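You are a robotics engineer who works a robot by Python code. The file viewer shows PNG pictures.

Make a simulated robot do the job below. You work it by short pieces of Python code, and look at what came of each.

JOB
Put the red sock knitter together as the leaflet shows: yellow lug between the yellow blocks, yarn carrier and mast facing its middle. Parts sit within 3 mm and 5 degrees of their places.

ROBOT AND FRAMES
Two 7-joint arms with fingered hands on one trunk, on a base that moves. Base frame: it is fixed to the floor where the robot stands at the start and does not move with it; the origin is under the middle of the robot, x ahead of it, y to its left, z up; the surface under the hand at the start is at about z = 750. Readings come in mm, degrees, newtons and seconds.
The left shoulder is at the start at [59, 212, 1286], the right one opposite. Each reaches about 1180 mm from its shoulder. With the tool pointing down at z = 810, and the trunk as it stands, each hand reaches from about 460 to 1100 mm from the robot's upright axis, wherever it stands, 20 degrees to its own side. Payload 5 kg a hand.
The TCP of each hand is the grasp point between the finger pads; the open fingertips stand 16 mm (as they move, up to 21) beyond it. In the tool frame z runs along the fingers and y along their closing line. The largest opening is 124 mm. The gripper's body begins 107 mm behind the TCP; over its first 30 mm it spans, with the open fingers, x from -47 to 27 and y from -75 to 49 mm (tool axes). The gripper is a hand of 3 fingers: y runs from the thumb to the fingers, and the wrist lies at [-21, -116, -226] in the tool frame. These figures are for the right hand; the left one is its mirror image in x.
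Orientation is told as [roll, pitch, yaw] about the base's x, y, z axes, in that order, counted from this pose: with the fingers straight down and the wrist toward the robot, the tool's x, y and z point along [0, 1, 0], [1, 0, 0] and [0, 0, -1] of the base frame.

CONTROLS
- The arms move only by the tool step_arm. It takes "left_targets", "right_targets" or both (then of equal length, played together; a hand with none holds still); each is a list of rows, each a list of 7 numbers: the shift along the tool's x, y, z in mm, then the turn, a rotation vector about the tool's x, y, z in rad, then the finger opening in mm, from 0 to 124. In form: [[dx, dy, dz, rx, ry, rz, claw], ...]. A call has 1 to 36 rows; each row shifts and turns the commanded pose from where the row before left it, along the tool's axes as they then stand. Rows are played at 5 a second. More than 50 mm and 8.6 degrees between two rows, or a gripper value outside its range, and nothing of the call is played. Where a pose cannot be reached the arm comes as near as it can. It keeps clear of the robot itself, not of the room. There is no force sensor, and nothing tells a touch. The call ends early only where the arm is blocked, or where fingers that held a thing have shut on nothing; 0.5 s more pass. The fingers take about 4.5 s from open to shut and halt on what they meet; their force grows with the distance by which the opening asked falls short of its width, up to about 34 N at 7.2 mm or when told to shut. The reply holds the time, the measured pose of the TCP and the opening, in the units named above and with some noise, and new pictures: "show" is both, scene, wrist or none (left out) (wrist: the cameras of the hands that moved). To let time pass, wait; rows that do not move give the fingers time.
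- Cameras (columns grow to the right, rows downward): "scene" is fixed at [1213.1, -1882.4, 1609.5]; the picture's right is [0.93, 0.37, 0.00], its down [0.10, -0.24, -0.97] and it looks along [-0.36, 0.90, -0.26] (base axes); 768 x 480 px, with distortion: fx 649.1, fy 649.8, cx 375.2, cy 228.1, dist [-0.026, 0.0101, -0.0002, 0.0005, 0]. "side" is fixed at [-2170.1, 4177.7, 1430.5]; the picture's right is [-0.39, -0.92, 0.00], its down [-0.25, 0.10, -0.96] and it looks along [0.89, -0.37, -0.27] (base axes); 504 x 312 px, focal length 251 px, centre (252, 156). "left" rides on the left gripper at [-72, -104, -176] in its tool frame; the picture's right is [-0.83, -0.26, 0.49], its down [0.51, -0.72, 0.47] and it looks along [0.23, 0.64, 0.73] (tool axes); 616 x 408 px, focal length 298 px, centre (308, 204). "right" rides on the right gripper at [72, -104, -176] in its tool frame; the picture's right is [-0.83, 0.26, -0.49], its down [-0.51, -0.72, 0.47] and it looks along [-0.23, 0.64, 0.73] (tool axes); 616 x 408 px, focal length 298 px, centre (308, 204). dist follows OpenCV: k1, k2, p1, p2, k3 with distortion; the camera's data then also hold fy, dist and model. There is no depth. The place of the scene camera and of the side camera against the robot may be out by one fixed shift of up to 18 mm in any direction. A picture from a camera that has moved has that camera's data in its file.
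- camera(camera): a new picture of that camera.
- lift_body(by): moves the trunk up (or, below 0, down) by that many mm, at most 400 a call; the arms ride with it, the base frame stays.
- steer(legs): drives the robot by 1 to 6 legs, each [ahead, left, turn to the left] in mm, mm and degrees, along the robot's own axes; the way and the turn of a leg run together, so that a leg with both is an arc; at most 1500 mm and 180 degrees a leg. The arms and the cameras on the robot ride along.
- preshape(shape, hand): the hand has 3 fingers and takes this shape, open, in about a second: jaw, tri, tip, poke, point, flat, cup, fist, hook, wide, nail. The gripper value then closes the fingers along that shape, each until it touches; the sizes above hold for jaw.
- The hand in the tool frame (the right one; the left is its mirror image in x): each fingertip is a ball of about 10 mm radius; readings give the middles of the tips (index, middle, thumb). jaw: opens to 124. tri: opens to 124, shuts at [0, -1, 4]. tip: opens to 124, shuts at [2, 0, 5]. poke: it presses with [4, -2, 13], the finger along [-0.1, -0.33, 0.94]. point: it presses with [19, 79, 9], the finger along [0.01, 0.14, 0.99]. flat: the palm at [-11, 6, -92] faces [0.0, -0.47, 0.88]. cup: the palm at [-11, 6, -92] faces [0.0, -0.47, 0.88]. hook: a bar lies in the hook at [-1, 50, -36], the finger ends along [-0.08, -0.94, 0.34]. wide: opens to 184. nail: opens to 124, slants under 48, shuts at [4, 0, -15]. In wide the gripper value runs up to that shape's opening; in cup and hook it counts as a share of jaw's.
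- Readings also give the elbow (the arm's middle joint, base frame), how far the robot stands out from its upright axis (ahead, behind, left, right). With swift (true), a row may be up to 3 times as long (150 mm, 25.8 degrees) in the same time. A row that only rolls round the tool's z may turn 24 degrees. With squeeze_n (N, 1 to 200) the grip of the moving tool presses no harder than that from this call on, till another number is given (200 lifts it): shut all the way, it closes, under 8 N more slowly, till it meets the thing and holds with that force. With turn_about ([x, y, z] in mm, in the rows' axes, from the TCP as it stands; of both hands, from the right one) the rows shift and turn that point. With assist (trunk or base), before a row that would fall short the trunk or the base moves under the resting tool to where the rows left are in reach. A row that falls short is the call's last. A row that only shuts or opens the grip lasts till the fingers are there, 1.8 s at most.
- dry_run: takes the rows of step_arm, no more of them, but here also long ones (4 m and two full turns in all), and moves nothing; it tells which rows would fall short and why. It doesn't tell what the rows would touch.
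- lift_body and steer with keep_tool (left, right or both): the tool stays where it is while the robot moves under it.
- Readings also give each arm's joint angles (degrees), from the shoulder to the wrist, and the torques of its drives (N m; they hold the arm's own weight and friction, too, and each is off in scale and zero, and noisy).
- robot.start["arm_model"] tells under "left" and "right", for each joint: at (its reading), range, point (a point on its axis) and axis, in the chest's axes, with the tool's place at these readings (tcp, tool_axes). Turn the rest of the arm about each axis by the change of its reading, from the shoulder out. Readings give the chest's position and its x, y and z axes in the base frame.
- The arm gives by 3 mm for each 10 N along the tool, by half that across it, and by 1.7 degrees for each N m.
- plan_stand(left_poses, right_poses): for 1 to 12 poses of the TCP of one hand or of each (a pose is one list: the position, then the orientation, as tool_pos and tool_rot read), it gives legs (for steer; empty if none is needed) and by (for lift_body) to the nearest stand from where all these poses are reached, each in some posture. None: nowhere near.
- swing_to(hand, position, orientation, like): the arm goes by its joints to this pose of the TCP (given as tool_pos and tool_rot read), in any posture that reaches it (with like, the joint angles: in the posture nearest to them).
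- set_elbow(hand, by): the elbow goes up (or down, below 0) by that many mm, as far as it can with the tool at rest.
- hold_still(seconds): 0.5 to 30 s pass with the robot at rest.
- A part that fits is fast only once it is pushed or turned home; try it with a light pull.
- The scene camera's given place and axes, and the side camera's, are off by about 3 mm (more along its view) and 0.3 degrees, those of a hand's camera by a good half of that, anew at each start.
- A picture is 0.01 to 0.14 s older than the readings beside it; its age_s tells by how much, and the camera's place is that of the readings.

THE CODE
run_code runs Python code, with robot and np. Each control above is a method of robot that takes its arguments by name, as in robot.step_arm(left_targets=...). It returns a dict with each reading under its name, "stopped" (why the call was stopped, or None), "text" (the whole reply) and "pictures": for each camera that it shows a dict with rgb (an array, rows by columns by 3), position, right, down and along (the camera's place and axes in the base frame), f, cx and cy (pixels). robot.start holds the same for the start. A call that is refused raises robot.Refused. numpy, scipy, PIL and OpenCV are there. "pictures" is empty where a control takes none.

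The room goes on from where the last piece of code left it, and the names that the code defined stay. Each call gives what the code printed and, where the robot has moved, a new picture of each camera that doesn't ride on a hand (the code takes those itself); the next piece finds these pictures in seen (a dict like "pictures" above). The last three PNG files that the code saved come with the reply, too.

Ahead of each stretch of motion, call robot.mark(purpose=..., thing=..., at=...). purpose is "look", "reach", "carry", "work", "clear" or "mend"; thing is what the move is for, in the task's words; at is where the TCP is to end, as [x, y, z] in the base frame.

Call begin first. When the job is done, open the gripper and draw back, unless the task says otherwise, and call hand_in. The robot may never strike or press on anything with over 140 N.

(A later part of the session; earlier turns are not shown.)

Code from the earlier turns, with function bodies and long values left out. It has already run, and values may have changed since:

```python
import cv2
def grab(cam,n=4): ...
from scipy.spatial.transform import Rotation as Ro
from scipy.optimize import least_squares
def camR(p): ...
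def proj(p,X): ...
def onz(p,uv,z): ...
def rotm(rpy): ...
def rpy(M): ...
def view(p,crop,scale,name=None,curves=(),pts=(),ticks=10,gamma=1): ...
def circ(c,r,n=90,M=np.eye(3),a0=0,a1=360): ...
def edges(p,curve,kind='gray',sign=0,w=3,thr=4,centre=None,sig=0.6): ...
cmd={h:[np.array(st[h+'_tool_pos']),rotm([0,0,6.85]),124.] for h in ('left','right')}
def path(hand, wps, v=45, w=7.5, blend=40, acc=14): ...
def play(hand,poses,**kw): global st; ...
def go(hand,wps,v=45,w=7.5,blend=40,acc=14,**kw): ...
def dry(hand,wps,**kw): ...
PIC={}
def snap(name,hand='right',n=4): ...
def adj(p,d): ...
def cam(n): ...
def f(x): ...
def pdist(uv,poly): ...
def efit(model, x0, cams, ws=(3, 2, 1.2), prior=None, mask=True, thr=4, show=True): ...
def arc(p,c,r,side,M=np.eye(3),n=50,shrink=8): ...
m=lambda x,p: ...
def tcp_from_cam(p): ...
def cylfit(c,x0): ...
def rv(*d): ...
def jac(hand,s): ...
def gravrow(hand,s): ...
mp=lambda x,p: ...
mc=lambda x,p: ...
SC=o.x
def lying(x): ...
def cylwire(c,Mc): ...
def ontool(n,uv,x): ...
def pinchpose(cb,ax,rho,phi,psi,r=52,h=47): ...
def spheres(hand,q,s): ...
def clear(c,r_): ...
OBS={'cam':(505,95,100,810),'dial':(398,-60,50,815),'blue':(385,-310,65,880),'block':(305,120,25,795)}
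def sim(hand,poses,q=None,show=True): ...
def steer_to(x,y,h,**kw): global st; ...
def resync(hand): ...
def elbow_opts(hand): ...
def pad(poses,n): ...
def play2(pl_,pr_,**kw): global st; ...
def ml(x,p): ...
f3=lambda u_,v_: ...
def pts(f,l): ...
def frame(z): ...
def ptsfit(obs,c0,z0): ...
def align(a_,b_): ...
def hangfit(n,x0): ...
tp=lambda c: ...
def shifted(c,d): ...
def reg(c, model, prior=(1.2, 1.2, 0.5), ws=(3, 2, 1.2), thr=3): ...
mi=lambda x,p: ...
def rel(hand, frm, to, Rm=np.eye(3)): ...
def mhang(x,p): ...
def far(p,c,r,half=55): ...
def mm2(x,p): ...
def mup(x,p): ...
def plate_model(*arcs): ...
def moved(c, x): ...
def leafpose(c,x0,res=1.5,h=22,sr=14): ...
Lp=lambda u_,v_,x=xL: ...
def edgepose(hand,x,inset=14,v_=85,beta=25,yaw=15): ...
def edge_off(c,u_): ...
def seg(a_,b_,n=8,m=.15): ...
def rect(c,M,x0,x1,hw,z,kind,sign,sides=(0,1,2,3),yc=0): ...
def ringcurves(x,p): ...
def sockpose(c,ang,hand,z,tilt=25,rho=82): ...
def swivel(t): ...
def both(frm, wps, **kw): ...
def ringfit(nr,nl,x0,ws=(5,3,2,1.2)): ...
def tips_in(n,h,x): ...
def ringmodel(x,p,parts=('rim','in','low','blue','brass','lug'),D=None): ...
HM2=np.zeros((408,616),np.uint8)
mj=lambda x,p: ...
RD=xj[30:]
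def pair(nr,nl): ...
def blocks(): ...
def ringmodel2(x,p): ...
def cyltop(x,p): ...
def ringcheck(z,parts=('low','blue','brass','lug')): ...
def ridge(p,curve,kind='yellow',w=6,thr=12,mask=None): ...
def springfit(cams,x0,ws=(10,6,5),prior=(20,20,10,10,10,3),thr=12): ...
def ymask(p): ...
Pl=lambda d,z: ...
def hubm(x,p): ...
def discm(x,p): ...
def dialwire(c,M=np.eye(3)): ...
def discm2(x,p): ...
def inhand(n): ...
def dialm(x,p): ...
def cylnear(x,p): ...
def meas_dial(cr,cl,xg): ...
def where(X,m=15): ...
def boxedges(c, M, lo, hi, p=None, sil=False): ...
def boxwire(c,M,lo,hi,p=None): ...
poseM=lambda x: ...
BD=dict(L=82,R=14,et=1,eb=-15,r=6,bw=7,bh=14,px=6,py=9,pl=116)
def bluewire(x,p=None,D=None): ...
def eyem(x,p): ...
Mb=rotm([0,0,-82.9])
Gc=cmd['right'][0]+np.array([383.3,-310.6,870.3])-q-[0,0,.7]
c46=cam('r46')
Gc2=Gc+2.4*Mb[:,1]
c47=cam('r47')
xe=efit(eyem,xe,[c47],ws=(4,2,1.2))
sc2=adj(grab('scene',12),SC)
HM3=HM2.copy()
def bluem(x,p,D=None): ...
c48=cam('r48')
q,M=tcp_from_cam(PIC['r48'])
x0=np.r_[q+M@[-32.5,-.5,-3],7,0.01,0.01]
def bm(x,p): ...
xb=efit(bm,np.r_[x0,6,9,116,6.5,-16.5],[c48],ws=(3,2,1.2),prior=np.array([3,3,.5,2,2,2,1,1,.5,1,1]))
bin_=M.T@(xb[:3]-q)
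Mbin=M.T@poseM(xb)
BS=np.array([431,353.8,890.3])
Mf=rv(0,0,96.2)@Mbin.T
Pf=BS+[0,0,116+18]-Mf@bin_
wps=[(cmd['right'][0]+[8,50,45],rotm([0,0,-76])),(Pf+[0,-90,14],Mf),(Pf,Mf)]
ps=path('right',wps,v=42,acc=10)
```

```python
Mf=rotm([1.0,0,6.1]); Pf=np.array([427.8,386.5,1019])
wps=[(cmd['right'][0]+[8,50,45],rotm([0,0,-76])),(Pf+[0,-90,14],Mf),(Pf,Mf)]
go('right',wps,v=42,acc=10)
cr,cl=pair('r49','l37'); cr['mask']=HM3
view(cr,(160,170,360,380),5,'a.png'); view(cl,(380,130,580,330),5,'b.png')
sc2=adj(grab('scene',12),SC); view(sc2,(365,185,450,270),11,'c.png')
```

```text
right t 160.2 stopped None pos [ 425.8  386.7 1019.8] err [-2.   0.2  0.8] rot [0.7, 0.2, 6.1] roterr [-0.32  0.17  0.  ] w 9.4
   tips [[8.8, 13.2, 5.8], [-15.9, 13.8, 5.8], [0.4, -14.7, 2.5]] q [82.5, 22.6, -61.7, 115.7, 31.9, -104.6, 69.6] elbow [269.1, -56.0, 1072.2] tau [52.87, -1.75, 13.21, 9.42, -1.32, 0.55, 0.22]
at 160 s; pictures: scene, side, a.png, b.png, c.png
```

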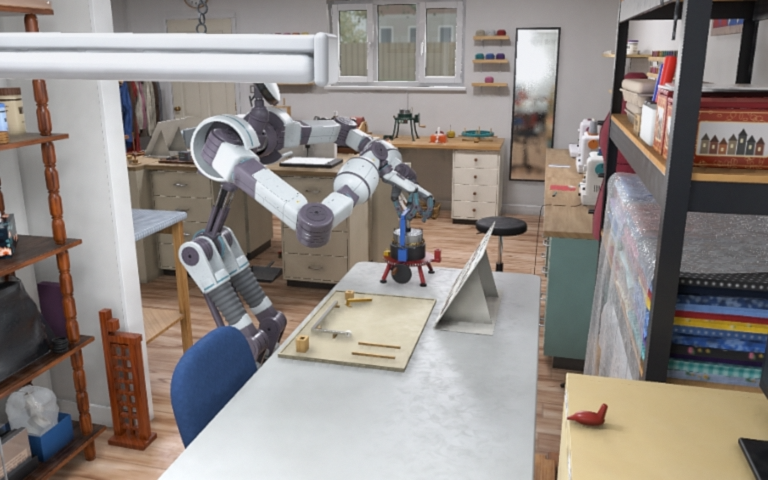

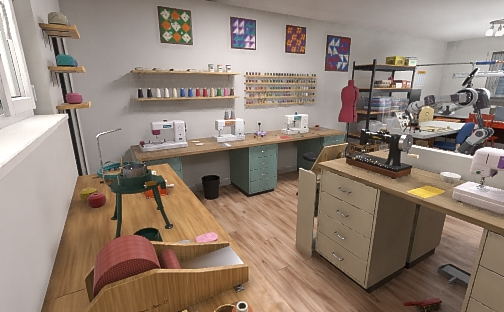

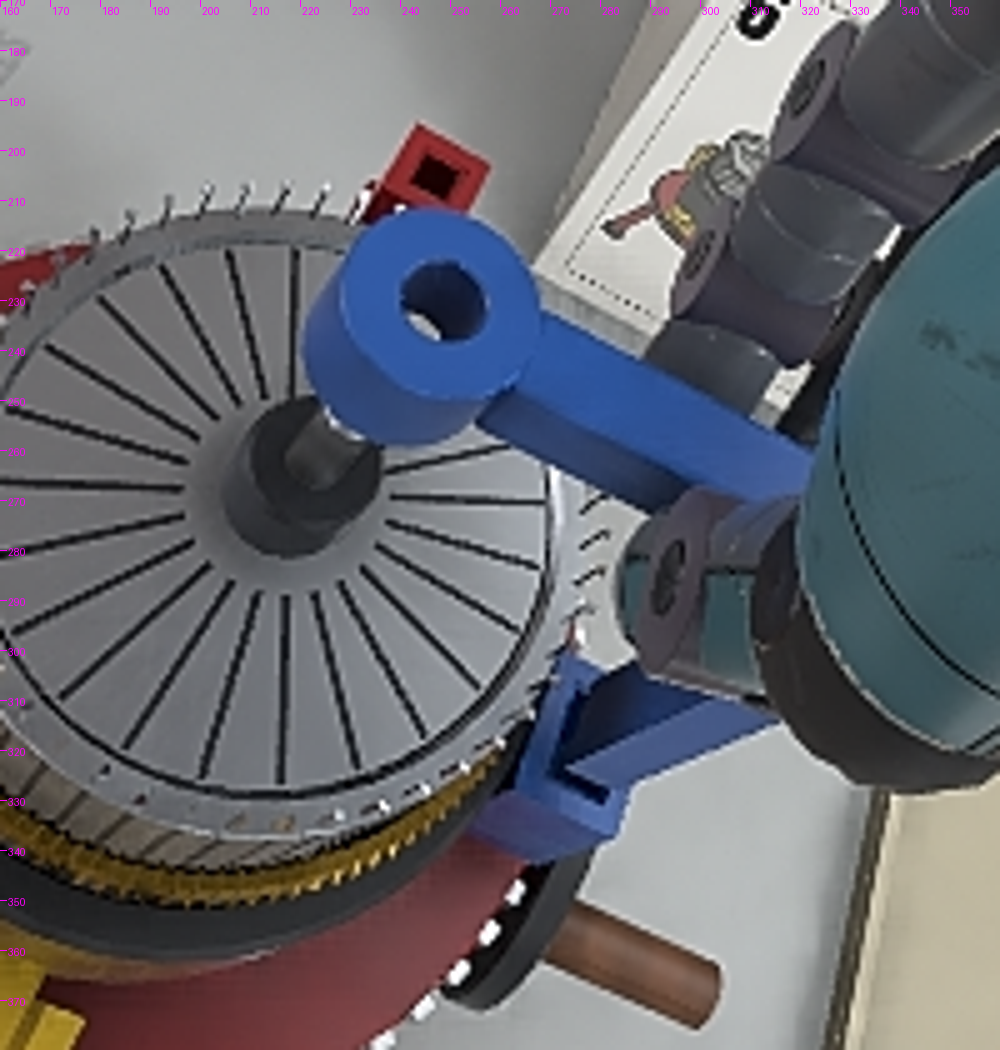

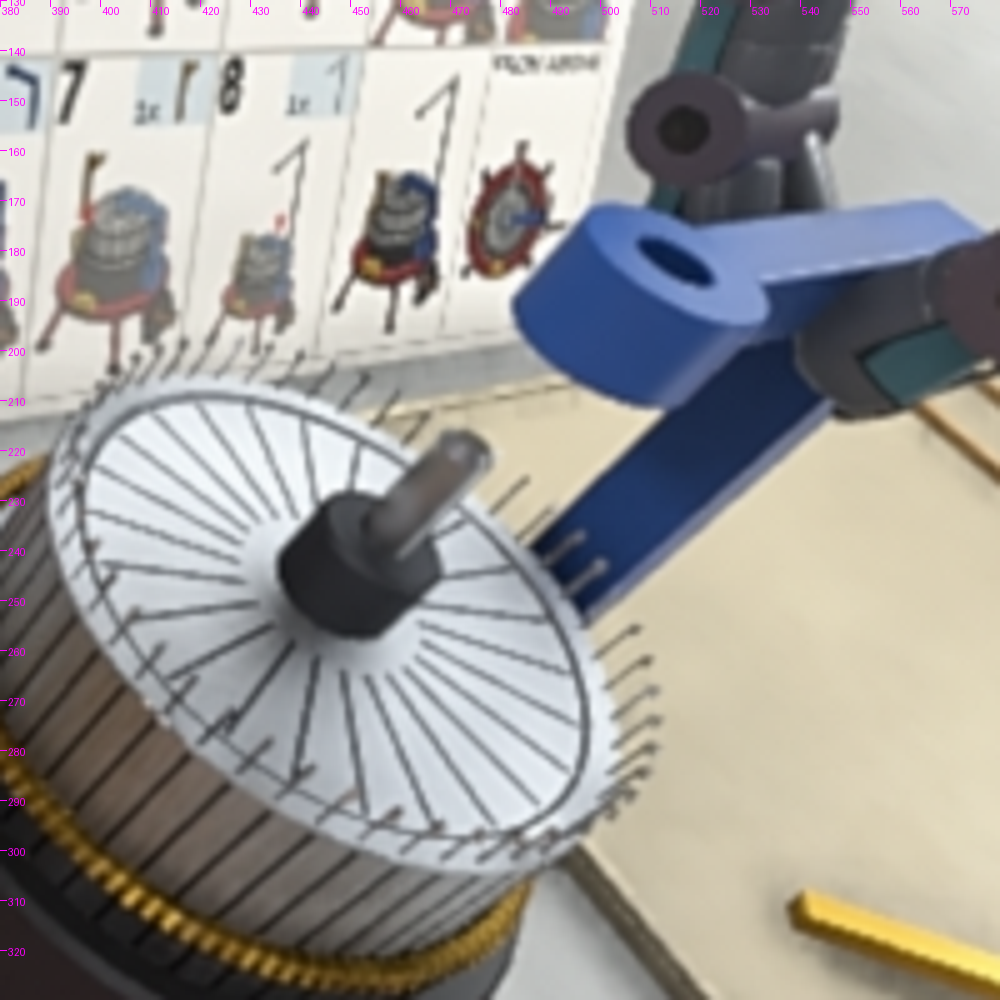

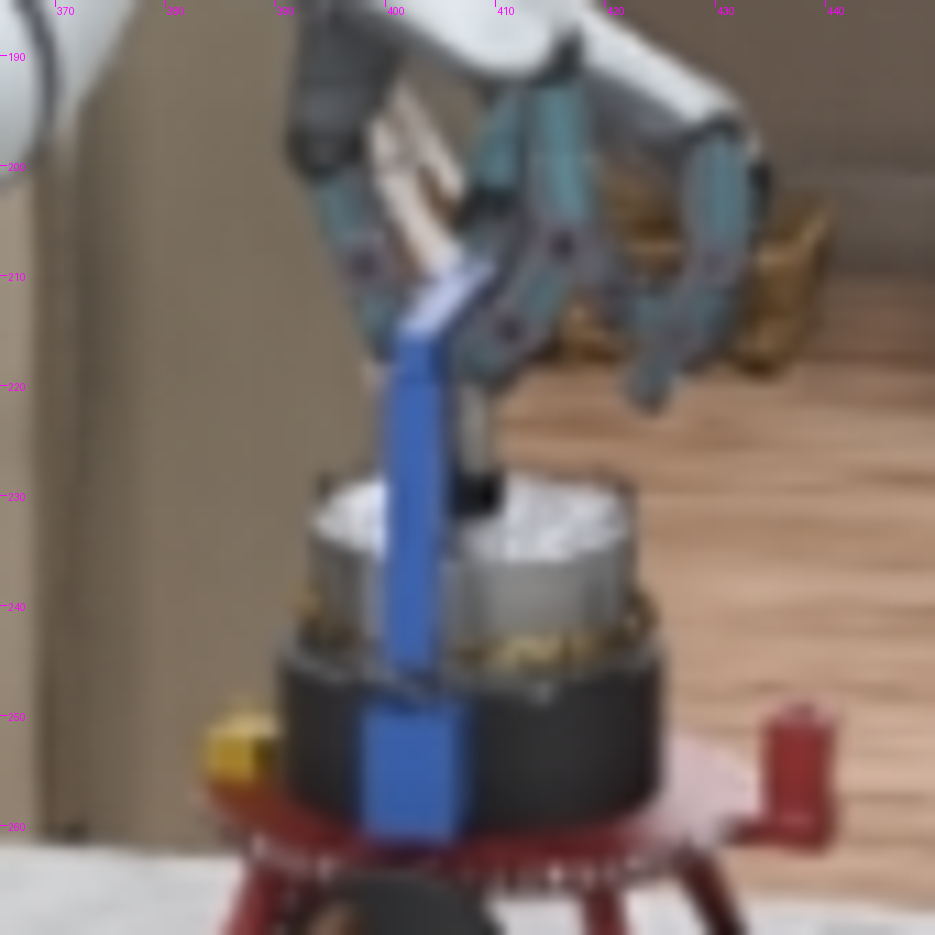

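```python
snap('r49',n=10); snap('l37','left',n=10); cr=cam('r49'); cl=cam('l37'); cr['mask']=HM3; cl['mask']=HM2[:,::-1]
view(cr,(245,290,325,350),15,'a.png',gamma=.7,ticks=5); view(cl,(470,160,590,265),9,'b.png',gamma=.8)
print(RD)
```

```text
[69.16 49.17 60.87 49.16 60.77  0.54 50.18 70.71 93.79 15.55 69.56 92.67 11.64 91.64  8.09 12.16 70.43  0.28]
at 160 s; pictures: a.png, b.png
```

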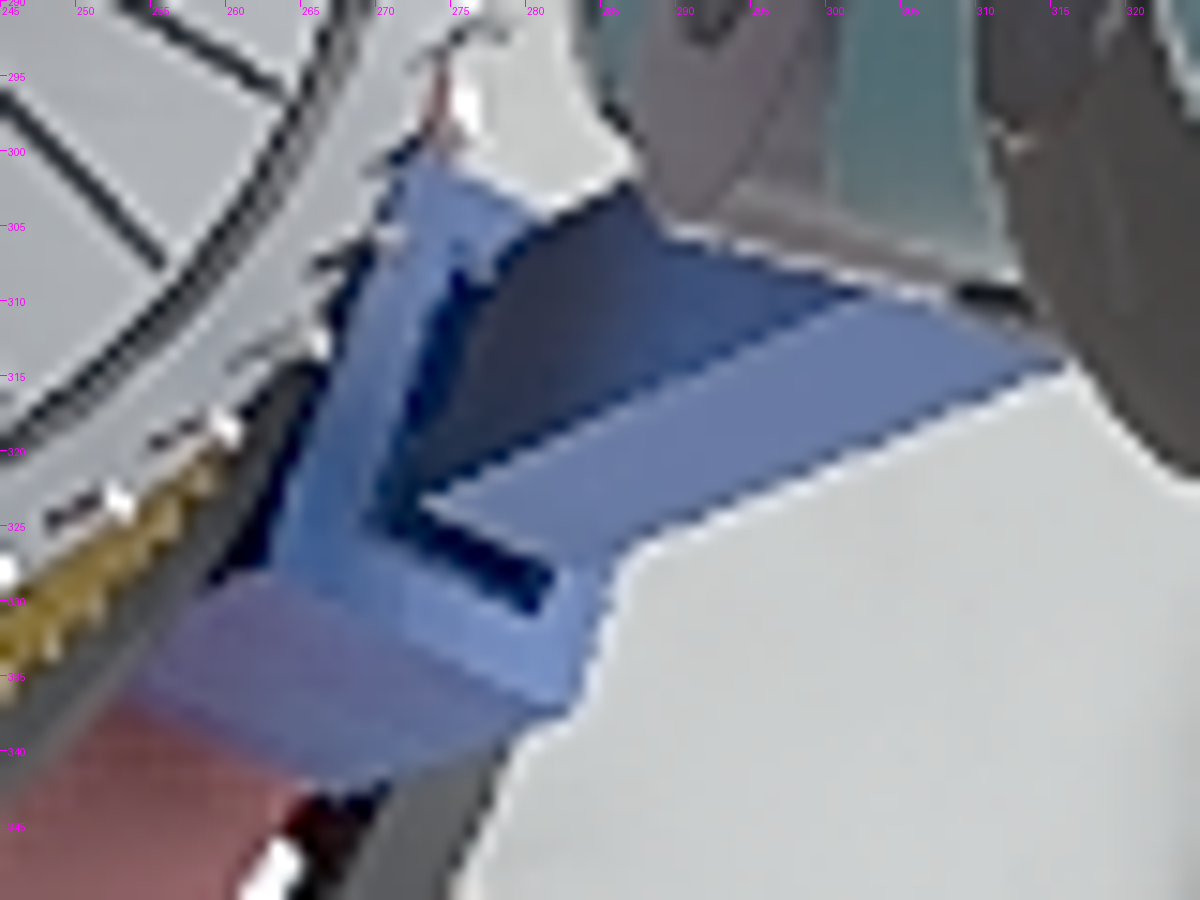

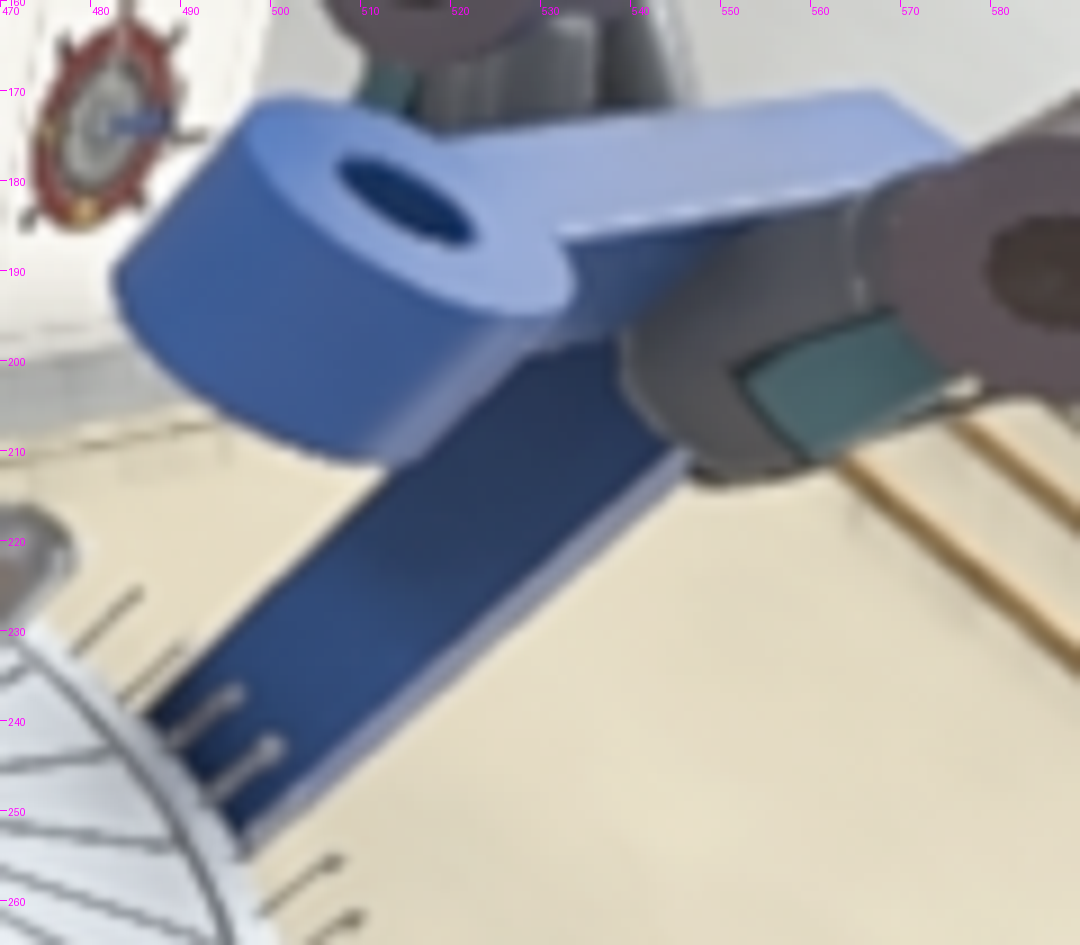

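```python
def topm(x,p):
    c=np.array(x[:3]); d=p['position']-c; az=np.degrees(np.arctan2(d[1],d[0]))
    return [(circ(c,56.8,110,a0=az-179,a1=az+179),'gray',0,c)]
mr=HM3.copy(); mr[205:275,218:330]=1; mr[290:335,262:300]=1
ml=HM2[:,::-1].copy(); ml[212:232,458:480]=1
xt=efit(topm,[422.2,435.6,936],[dict(cr,mask=mr),dict(cl,mask=ml)],ws=(2.5,1.5,1.2),thr=3)
TOP=np.array([422.2,435.3,936.])
def regtop(c,m):
    x=efit(topm,xt,[dict(c,mask=m)],ws=(2,1.5,1.2),thr=3,prior=np.array([2,2,.5])); return shifted(c,TOP-x)
cr_=regtop(cr,mr); cl_=regtop(cl,ml)
def hub2(x,p):
    c=np.array([x[0],x[1],936.]); return [(arc(p,c,x[2],'near',n=30,shrink=15),'gray',1,c)]+([(far(p,c+[0,0,18],x[2],80)[:14],'gray',1,c+[0,0,18]),(far(p,c+[0,0,18],x[2],80)[-10:],'gray',1,c+[0,0,18])])
xh=efit(hub2,[422,436,11.9],[cr_,cl_],ws=(2,1.5))
def linefit(cams_pts,x0,prior):
    def f(x):
        o=[]
        for p,fn,uv in cams_pts:
            X=fn(x); uv=np.array(uv,float)
            o+=list((proj(p,X)-uv)) if X.ndim==1 else list(pdist(uv.reshape(-1,2),proj(p,X)))
        e=np.array(o)/.35; return np.r_[np.sign(e)*np.sqrt(2*np.log1p(e*e/2)),(x-x0)/prior]
    r=least_squares(f,x0+1e-3); print(r.x,'+-',np.sqrt(np.diag(np.linalg.pinv(r.jac.T@r.jac))),'rms',np.sqrt(np.mean(r.fun**2))); return r.x
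PT=lambda x,v: np.array(x[:3])+np.array(v,float)@poseM(x).T
q,M=tcp_from_cam(PIC['r49']); x0=np.r_[q+M@[-32.5,0,-3.4],96.2,0,0,6,9,116,6.8,-17]
obs=[(cr_,lambda x:PT(x,[x[6],x[7],-x[8]]),(272.7,323.3)),(cr_,lambda x:PT(x,[-x[6],x[7],-x[8]]),(282.5,327.7)),(cr_,lambda x:PT(x,[x[6],-x[7],-x[8]]),(278.5,306.3)),
(cr_,lambda x:PT(x,[[x[6],x[7],-125],[x[6],x[7],0]]),[(302.7,309.8),(288,316.3)]),(cr_,lambda x:PT(x,[[-x[6],x[7],-125],[-x[6],x[7],0]]),[(287.7,326),(316,314.3)]),(cr_,lambda x:PT(x,[[x[6],-x[7],-125],[x[6],-x[7],0]]),[(281.3,304.5),(287,301.8)]),
(cl_,lambda x:PT(x,[[x[6],-x[7],-125],[x[6],-x[7],0]]),[(487,237.8),(500,224.6),(512,212.8)]),(cl_,lambda x:PT(x,[[-x[6],x[7],-125],[-x[6],x[7],0]]),[(498.5,254.4),(523,233.7),(546,214)]),
(cl_,lambda x:PT(x,[82,0,0.5]),(515.1,182.2)),(cr_,lambda x:PT(x,[82,0,0.5]),(248.6,229.8)),(cl_,lambda x:PT(x,[[-8,-x[9]+.5,0],[70,-x[9]+.5,0]]),[(520,175.2),(545,172.1),(565,169.9)])]
pr=np.array([5,5,5,3,3,3,.5,.7,1,.5,1]); x1=linefit(obs,x0,pr)
for it in range(2):
    ob2=[]
    for p in (cr_,cl_):
        for i,(cv,k,s_,ce) in enumerate(bm(x1,p)):
            if p is cr_ and (cv[:,2].min()<990): continue
            if p is cl_: 
                if cv[:,2].max()<925: continue
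            e=edges(p,cv,k,s_,1.5,5,ce)
            if len(e) and p is cl_: e=e[(e[:,1]<236+(e[:,0]-487)*1.4)&~((e[:,0]>530)&(e[:,1]>178)&(e[:,1]<216))]
            if len(e) and p is cr_: e=e[HM3[e[:,1].astype(int),e[:,0].astype(int)]==0]
            if len(e)>3: ob2.append((p,(lambda x,p=p,i=i: bm(x,p)[i][0]),e[::2]))
    x1=linefit(obs+ob2,x1,pr)
print('eye',PT(x1,[82,0,-17]),'pin',xh,'foot',PT(x1,[0,0,-x1[8]]))
for nm,uv in [('S1',(263,328)),('S2',(283.3,337.5)),('S3',(272.9,299.9)),('H1',(269.1,324.8)),('H2',(281.3,331.1)),('H3',(275.3,305.9))]: print(nm,onz(cr_,uv,890.3))
D1=dict(BD,px=x1[6],py=x1[7],pl=x1[8],bw=x1[9],eb=x1[10])
view(cr_,(200,200,340,350),7,'a.png',gamma=.7,curves=bluewire(x1,cr_,D1)); view(cl_,(430,160,590,265),7,'b.png',gamma=.8,curves=bluewire(x1,cl_,D1)); view(sc2,(365,185,450,270),11,'c.png',curves=bluewire(x1,sc2,D1)+boxwire(np.array([431.1,353.6,840]),rv(0,0,96.2),[-11.5,-15.5,0],[11.5,15.5,50.3],sc2))
```

```text
fit [422.32 434.19 936.02] +- [0.04 0.05 0.08]
    [(68, -0.13, 0.24)]
    [(86, -0.02, 0.49)]
fit [422.01 434.02 936.87] +- [0.07 0.05 0.24]
    [(67, -0.02, 0.19)]
fit [422.72 435.43 936.59] +- [0.08 0.   0.07]
    [(95, -0.0, 0.29)]
fit [421.44 435.59  11.21] +- [0.   0.07 0.05]
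    [(31, -0.12, 0.21), (14, -0.19, 0.29), (10, -0.78, 0.78)]
    [(31, 0.69, 0.69), (14, 0.49, 0.49), (10, 0.12, 0.15)]
[ 428.31  355.23 1024.59   97.21    0.28    0.94    5.63    8.97  116.83    7.23  -17.  ] +- [0.34 0.23 0.37 0.25 0.16 0.27 0.16 0.12 0.88 0.3  1.  ] rms 0.5372956488084382
[ 428.92  355.14 1024.33   97.7     0.03    1.23    5.75    8.7   117.13    6.71  -16.15] +- [0.23 0.08 0.23 0.16 0.13 0.2  0.19 0.1  0.76 0.09 0.12] rms 0.9083572055284396
[ 428.77  355.04 1024.36   97.61    0.09    1.14    5.76    8.67  117.33    6.74  -16.2 ] +- [0.23 0.08 0.23 0.16 0.13 0.2  0.19 0.1  0.76 0.09 0.13] rms 0.9487398116937533
eye [ 417.58  436.35 1007.71] pin [421.44 435.59  11.21] foot [426.43 355.23 907.06]
S1 [413.83 362.52 890.3 ]
S2 [416.5  338.45 890.3 ]
S3 [444.29 366.24 890.3 ]
H1 [419.77 358.13 890.3 ]
H2 [420.93 343.24 890.3 ]
H3 [440.12 360.89 890.3 ]
at 160 s; pictures: a.png, b.png, c.png
```

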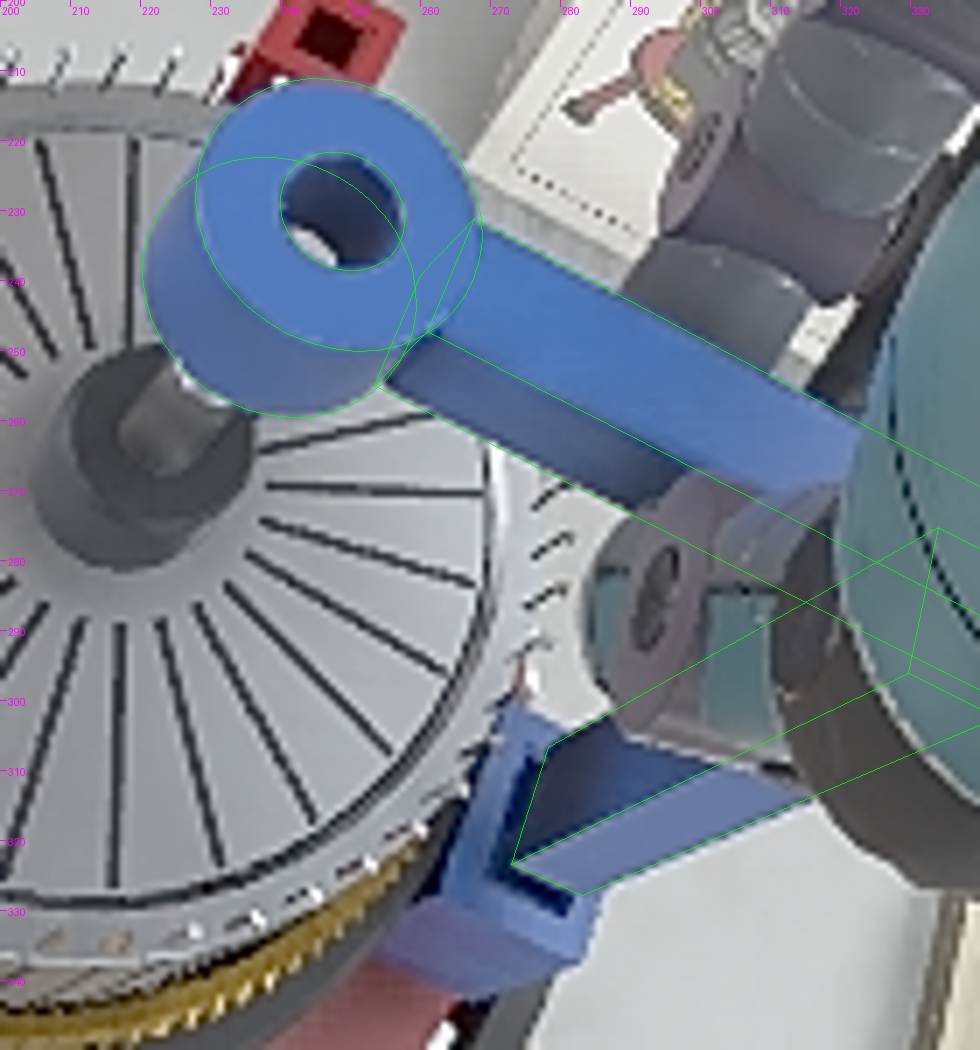

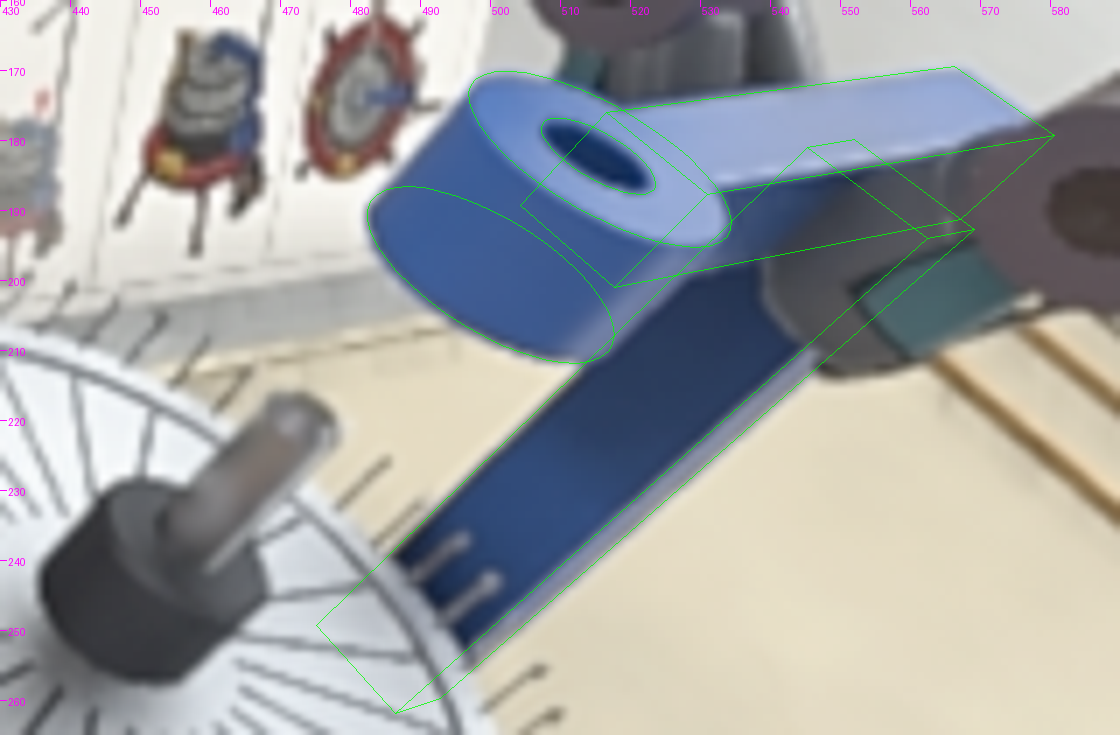

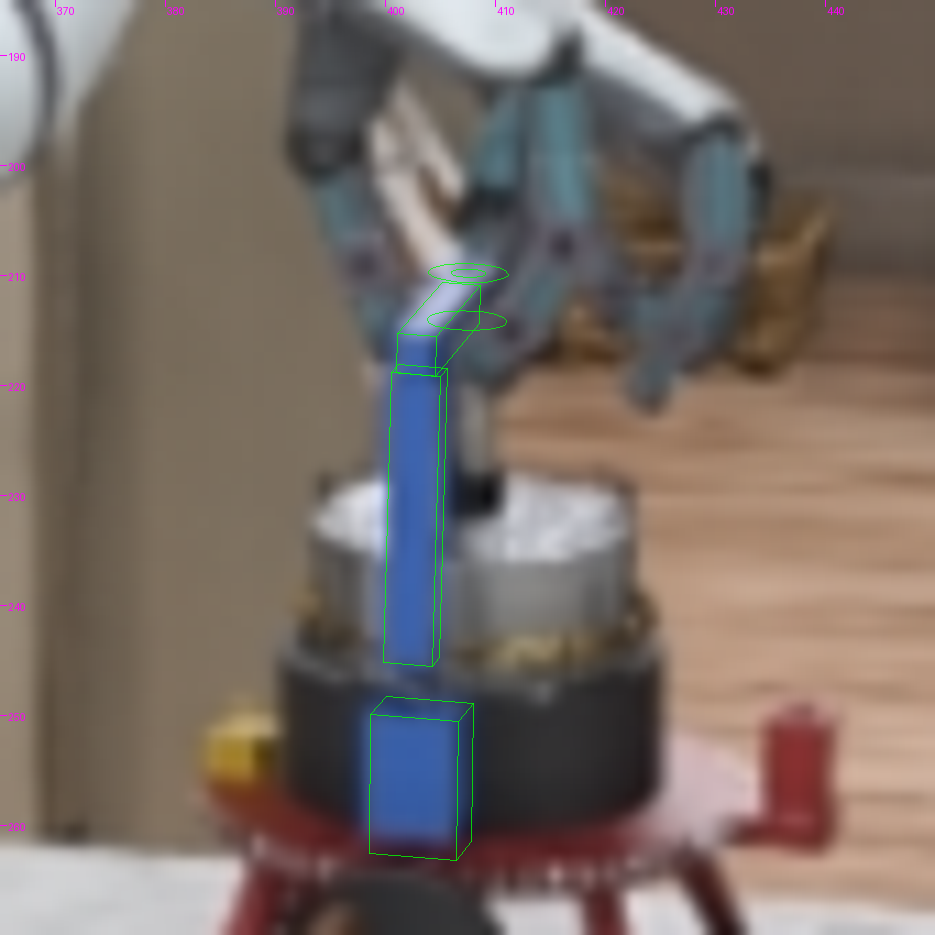

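```python
BD.update(px=5.76,py=8.75,pl=117.2,bw=6.75,eb=-16.2)
foot=PT(x1,[0,0,-117.2]); Rm=rv(0,0,96.25)@poseM(x1).T
P1,M1=rel('right',foot,[430.4,352.5,895],Rm); print(P1,rpy(M1))
go('right',[(P1,M1)],v=6,acc=3)
snap('r50',n=8); snap('l38','left',n=8); cr=cam('r50'); cl=cam('l38'); cr['mask']=HM3; cl['mask']=HM2[:,::-1]
ml=HM2[:,::-1].copy(); ml[200:232,458:490]=1
cr_=regtop(cr,mr); cl_=regtop(cl,ml)
xg=np.r_[430.4,352.5,895+117.2,96.25,0,0]
view(cr_,(245,290,325,350),15,'a.png',gamma=.7,ticks=5); view(cl_,(430,160,590,265),7,'b.png',gamma=.8,curves=bluewire(xg,cl_)); view(cr_,(200,200,340,350),7,'c.png',gamma=.7,curves=bluewire(xg,cr_))
```

```text
[ 430.28  383.96 1006.77] [ 0.79 -1.13  4.74]
right t 161.4 stopped None pos [ 431.1  383.1 1007.3] err [ 0.82 -0.86  0.53] rot [0.8, -1.0, 4.8] roterr [0.   0.13 0.06] w 9.4
   tips [[8.8, 13.2, 5.8], [-15.9, 13.8, 5.8], [0.4, -14.7, 2.5]] q [81.5, 23.0, -62.5, 115.8, 29.5, -104.0, 70.7] elbow [265.0, -60.9, 1065.9] tau [53.1, -1.81, 13.3, 9.0, -1.49, 0.48, 0.26]
fit [422.6  435.4  936.91] +- [0.06 0.05 0.23]
    [(69, -0.05, 0.15)]
fit [422.72 435.5  936.77] +- [0.11 0.2  0.19]
    [(94, -0.07, 0.3)]
at 161 s; pictures: scene, side, a.png, b.png, c.png
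```

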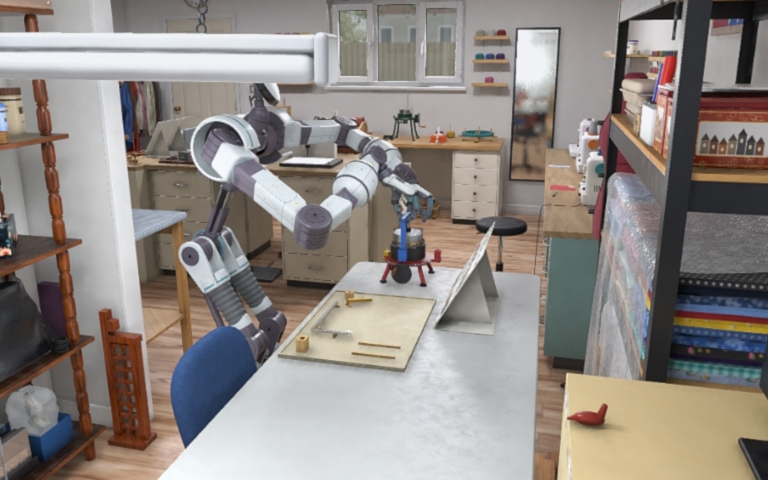

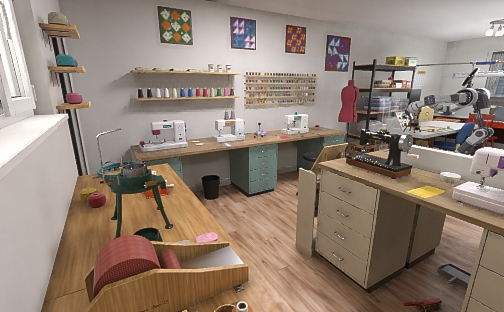

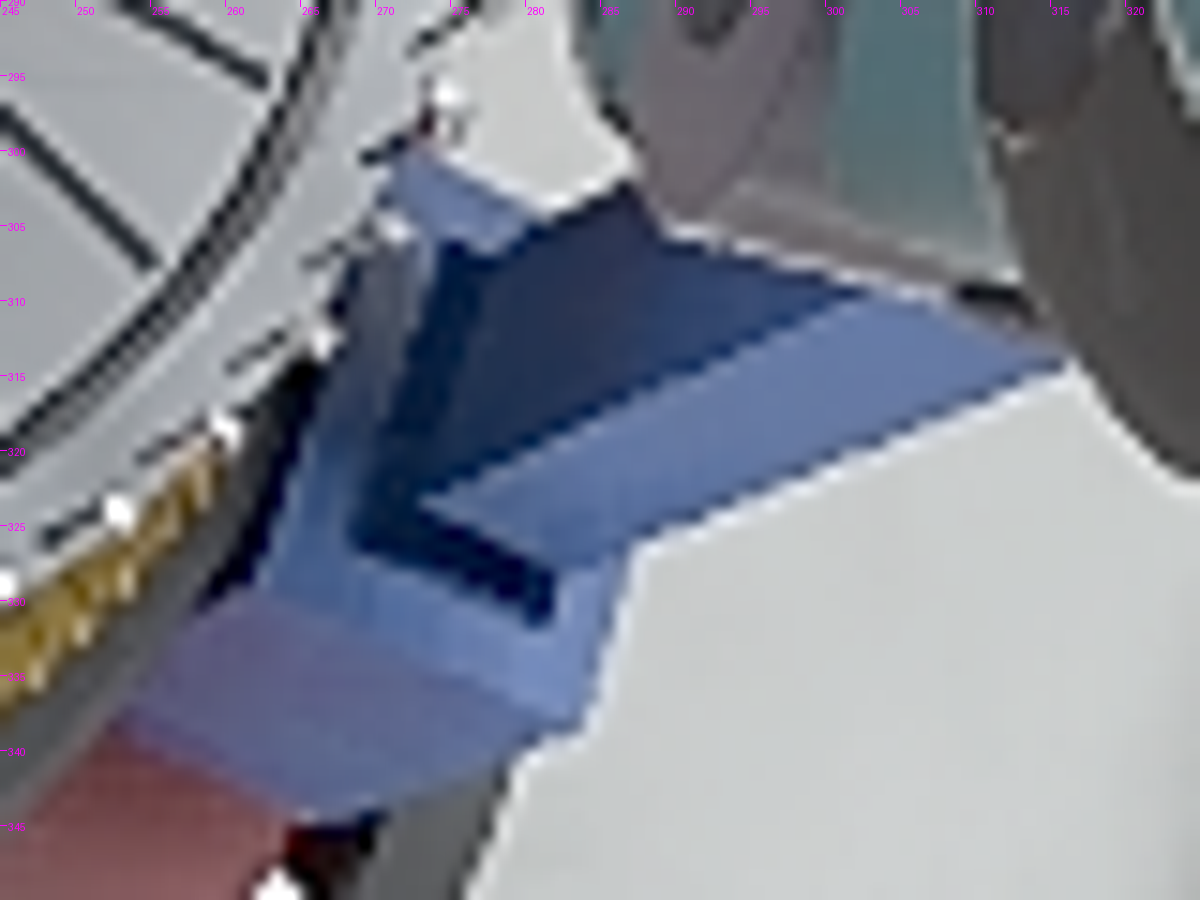

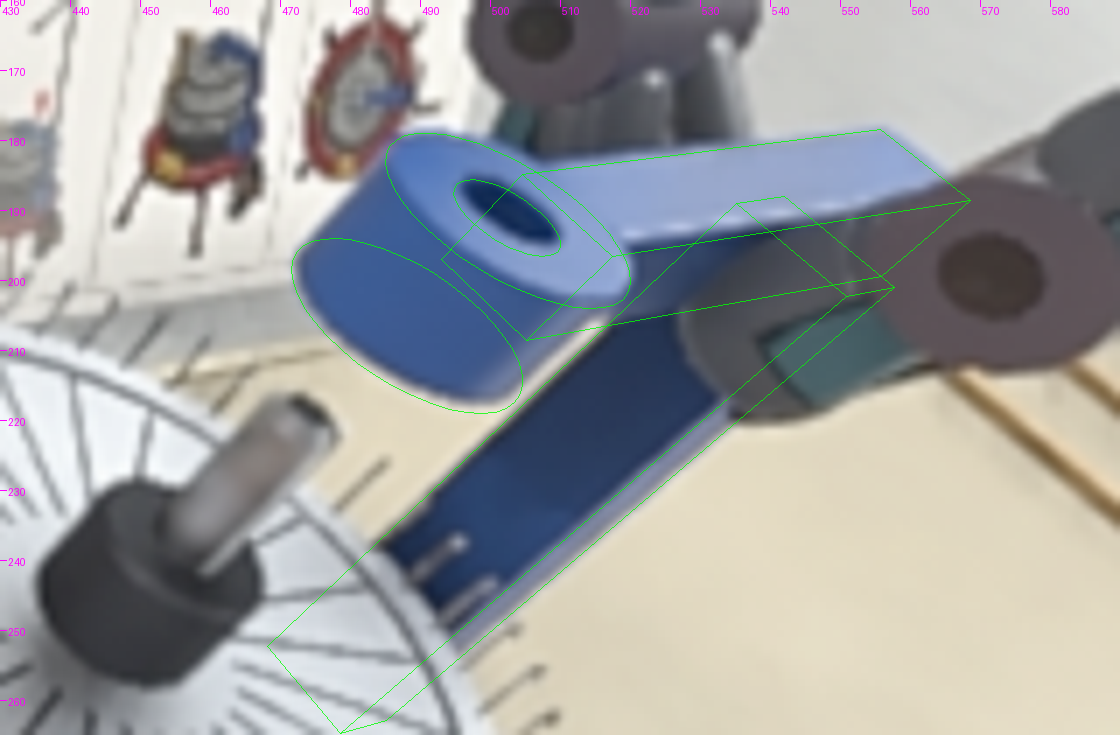

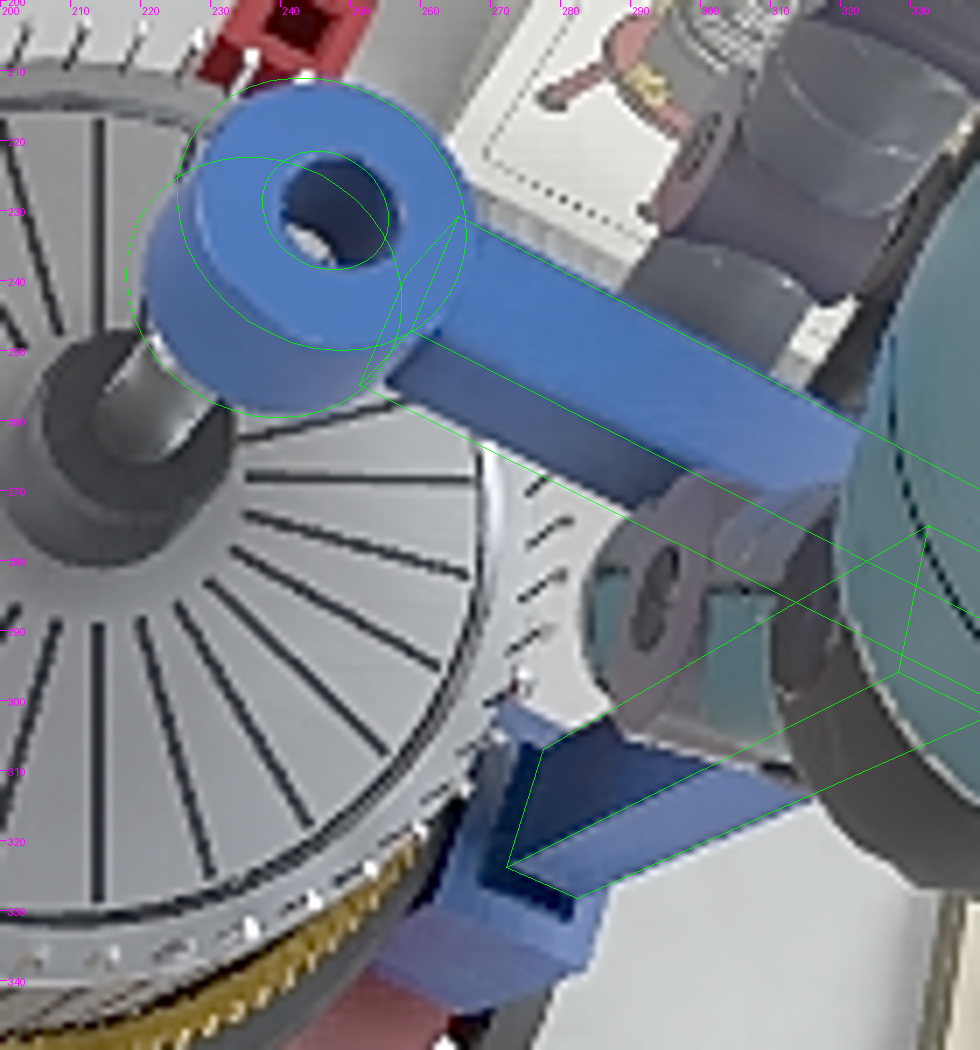

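```python
c49=regtop(dict(cam('r49'),mask=HM3),mr)
def carry_pose(x,ca,cb):
    Ra=camR(ca); Rb=camR(cb); return cb['position']+(Ra@(np.array(x[:3])-ca['position']))@Rb, Rb.T@Ra@poseM(x)
o_,M_=carry_pose(x1,c49,cr_)
print('origin',o_,'foot',o_+M_@[0,0,-117.2],'eye',o_+M_@[82,0,-16.2],Ro.from_matrix(M_).as_euler('zyx',degrees=True))
S=[onz(cr_,uv,890.3) for uv in [(262.2,329.2),(284,338.7),(272,299.5)]]; print(S,(S[1]+S[2])/2)
def hub3(x,p):
    c=np.array([x[0],x[1],936.]); return [(arc(p,c,x[2],'near',n=30,shrink=15),'gray',1,c)]+([(far(p,c+[0,0,18],x[2],80)[:12],'gray',1,c+[0,0,18]),(far(p,c+[0,0,18],x[2],80)[-10:],'gray',1,c+[0,0,18])])
xh=efit(hub3,[421.9,435.9,11.6],[cr_,cl_],ws=(2,1.5)); xh=efit(hub3,[421.9,435.9,11.6],[cr_],ws=(2,1.5)); xh=efit(hub3,[421.9,435.9,11.6],[cl_],ws=(2,1.5))
```

```text
fit [422.01 434.02 936.87] +- [0.07 0.05 0.24]
    [(67, -0.02, 0.19)]
origin [ 430.99  351.13 1012.  ] foot [431.19 351.82 894.8 ] eye [422.24 432.75 996.27] [96.14 -0.1   0.34]
[array([413.5 , 363.21, 890.3 ]), array([416.14, 338.71, 890.3 ]), array([444.27, 366.67, 890.3 ])] [430.21 352.69 890.3 ]
fit [421.41 435.91  11.22] +- [0.06 0.07 0.05]
    [(31, -0.1, 0.11), (12, -0.25, 0.35), (10, -0.41, 0.41)]
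    [(31, 0.71, 0.71), (12, 0.4, 0.4), (10, 0.15, 0.15)]
fit [421.51 435.92  11.43] +- [0.06 0.   0.05]
    [(31, 0.0, 0.1), (12, 0.08, 0.27), (10, -0.11, 0.11)]
fit [421.61 435.55  10.68] +- [0.09 0.   0.06]
    [(31, 0.02, 0.1), (12, 0.1, 0.15), (10, -0.13, 0.31)]
at 161 s; pictures: none, as the robot has not moved
```

```python
foot=o_+M_@[0,0,-117.2]
P1,M1=rel('right',foot,[430.4,352.8,891],rv(-.5,0,0))
go('right',[(P1,M1),(P1+[0,0,-10],M1)],v=4,acc=2.5,blend=1)
def checkblue(nr,nl):
    global cr_,cl_,o_,M_
    snap(nr,n=6); snap(nl,'left',n=6); cr=cam(nr); cl=cam(nl); cr['mask']=HM3; cl['mask']=HM2[:,::-1]
    ml=HM2[:,::-1].copy(); ml[195:262,450:505]=1
    cr_=regtop(cr,mr); cl_=regtop(cl,ml); o_,M_=carry_pose(x1,c49,cr_); e=Ro.from_matrix(M_).as_euler('zyx',degrees=True)
    print('origin',o_,'foot',o_+M_@[0,0,-117.2],'eye',o_+M_@[82,0,-16.2],e); xg=np.r_[o_,e[0],e[2],e[1]]
    view(cl_,(420,170,580,275),7,'b.png',gamma=.8,curves=bluewire(xg,cl_)[-3:]); view(cr_,(200,200,340,350),7,'c.png',gamma=.7,curves=bluewire(xg,cr_)[-3:])
checkblue('r51','l39')
```

```text
right t 162.7 stopped None pos [429.3 384.4 993. ] err [-0.2  -1.52  0.32] rot [0.3, -1.0, 4.8] roterr [0.   0.09 0.05] w 9.4
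   tips [[7.6, 12.8, 4.8], [-15.2, 13.6, 5.6], [0.4, -14.7, 2.5]] q [80.6, 22.9, -63.4, 115.4, 28.1, -103.4, 70.8] elbow [263.2, -58.6, 1058.5] tau [54.01, -2.5, 13.88, 10.93, -1.43, 0.42, 0.22]
fit [423.08 435.94 936.65] +- [0.07 0.06 0.22]
    [(65, -0.01, 0.19)]
fit [422.78 435.19 936.25] +- [0.11 0.11 0.15]
    [(80, -0.01, 0.3)]
origin [430.16 353.22 997.84] foot [430.49 352.87 880.64] eye [421.47 434.71 981.36] [96.12 -0.16 -0.17]
at 163 s; pictures: scene, side, b.png, c.png
```

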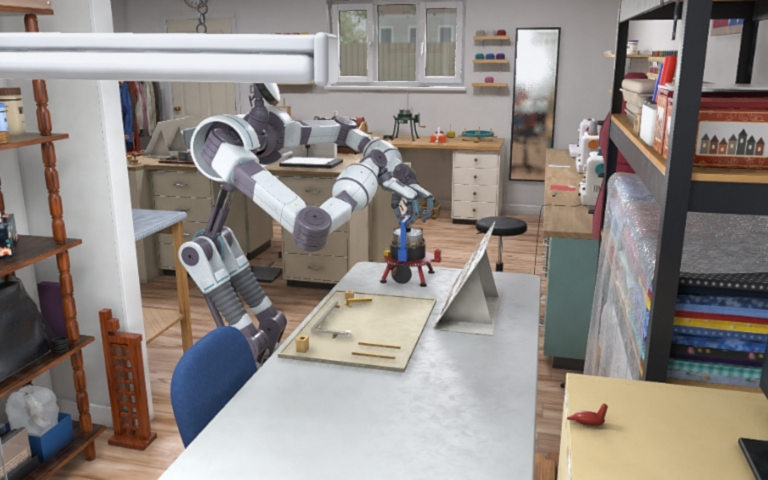

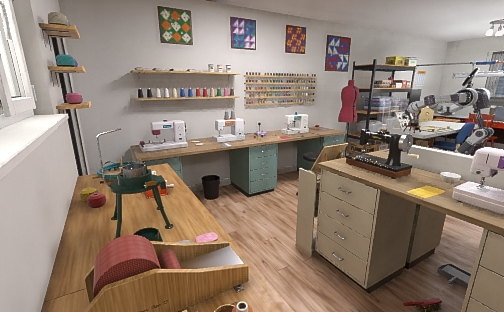

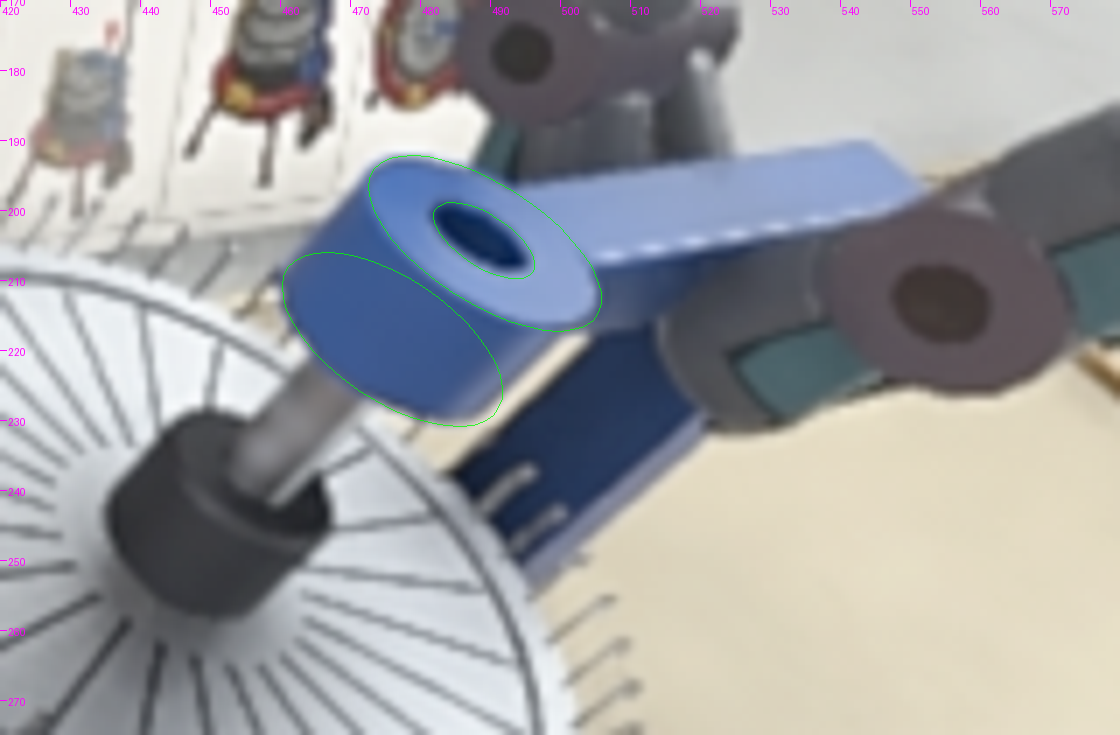

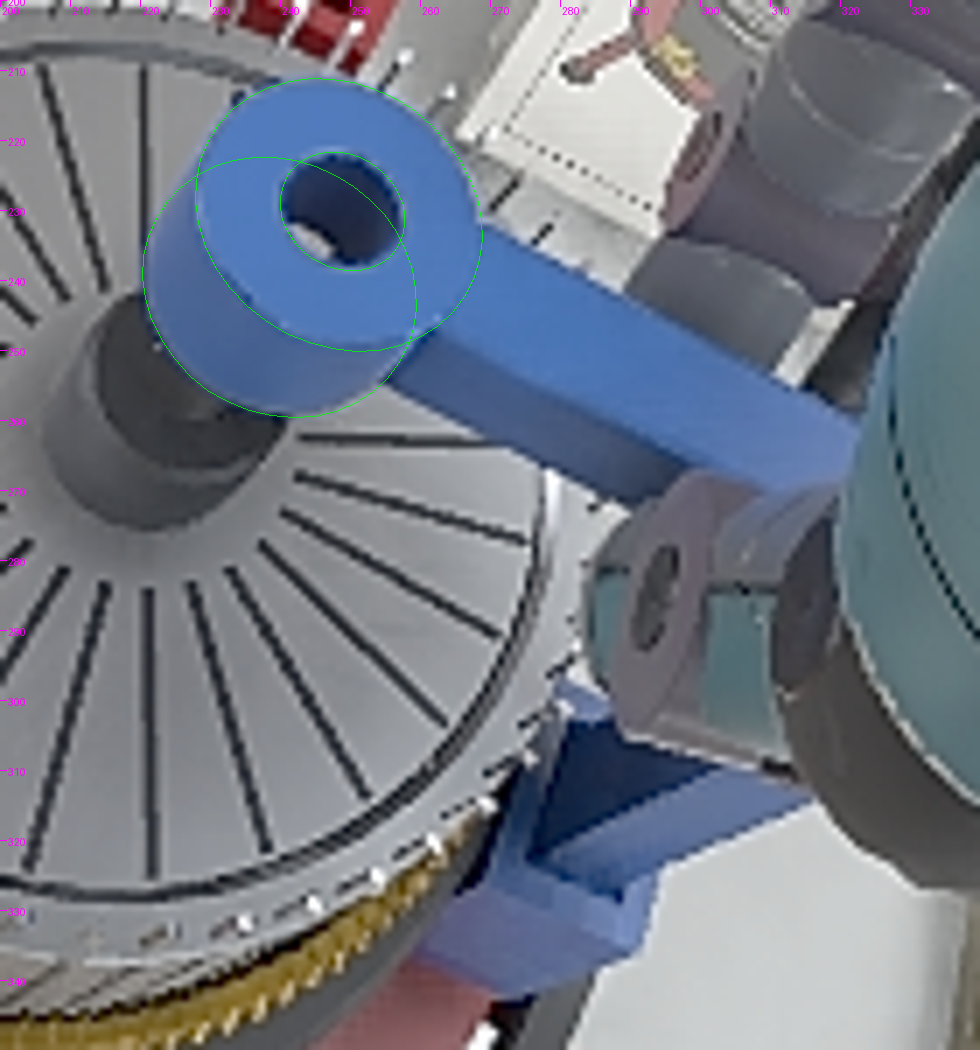

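```python
go('right',[(cmd['right'][0]+[0,0.4,-21],)],v=5,acc=3)
checkblue('r52','l40')
```

```text
right t 164.2 stopped None pos [428.6 385.  972.2] err [-0.9  -1.32  0.52] rot [0.3, -1.0, 4.8] roterr [0.   0.09 0.05] w 9.0
   tips [[7.6, 12.8, 4.8], [-15.2, 13.6, 5.6], [0.4, -14.7, 2.5]] q [79.8, 23.4, -64.9, 114.9, 27.0, -101.5, 71.5] elbow [259.8, -63.2, 1054.6] tau [53.42, -1.42, 14.47, 11.01, -1.5, 0.36, 0.19]
fit [423.08 434.2  937.2 ] +- [0.08 0.06 0.19]
    [(63, -0.02, 0.11)]
fit [422.87 435.06 936.15] +- [0.11 0.21 0.2 ]
    [(82, -0.02, 0.32)]
origin [430.26 353.12 977.48] foot [430.86 352.72 860.28] eye [421.67 434.6  960.96] [96.07 -0.29 -0.19]
at 164 s; pictures: scene, side, b.png, c.png
```

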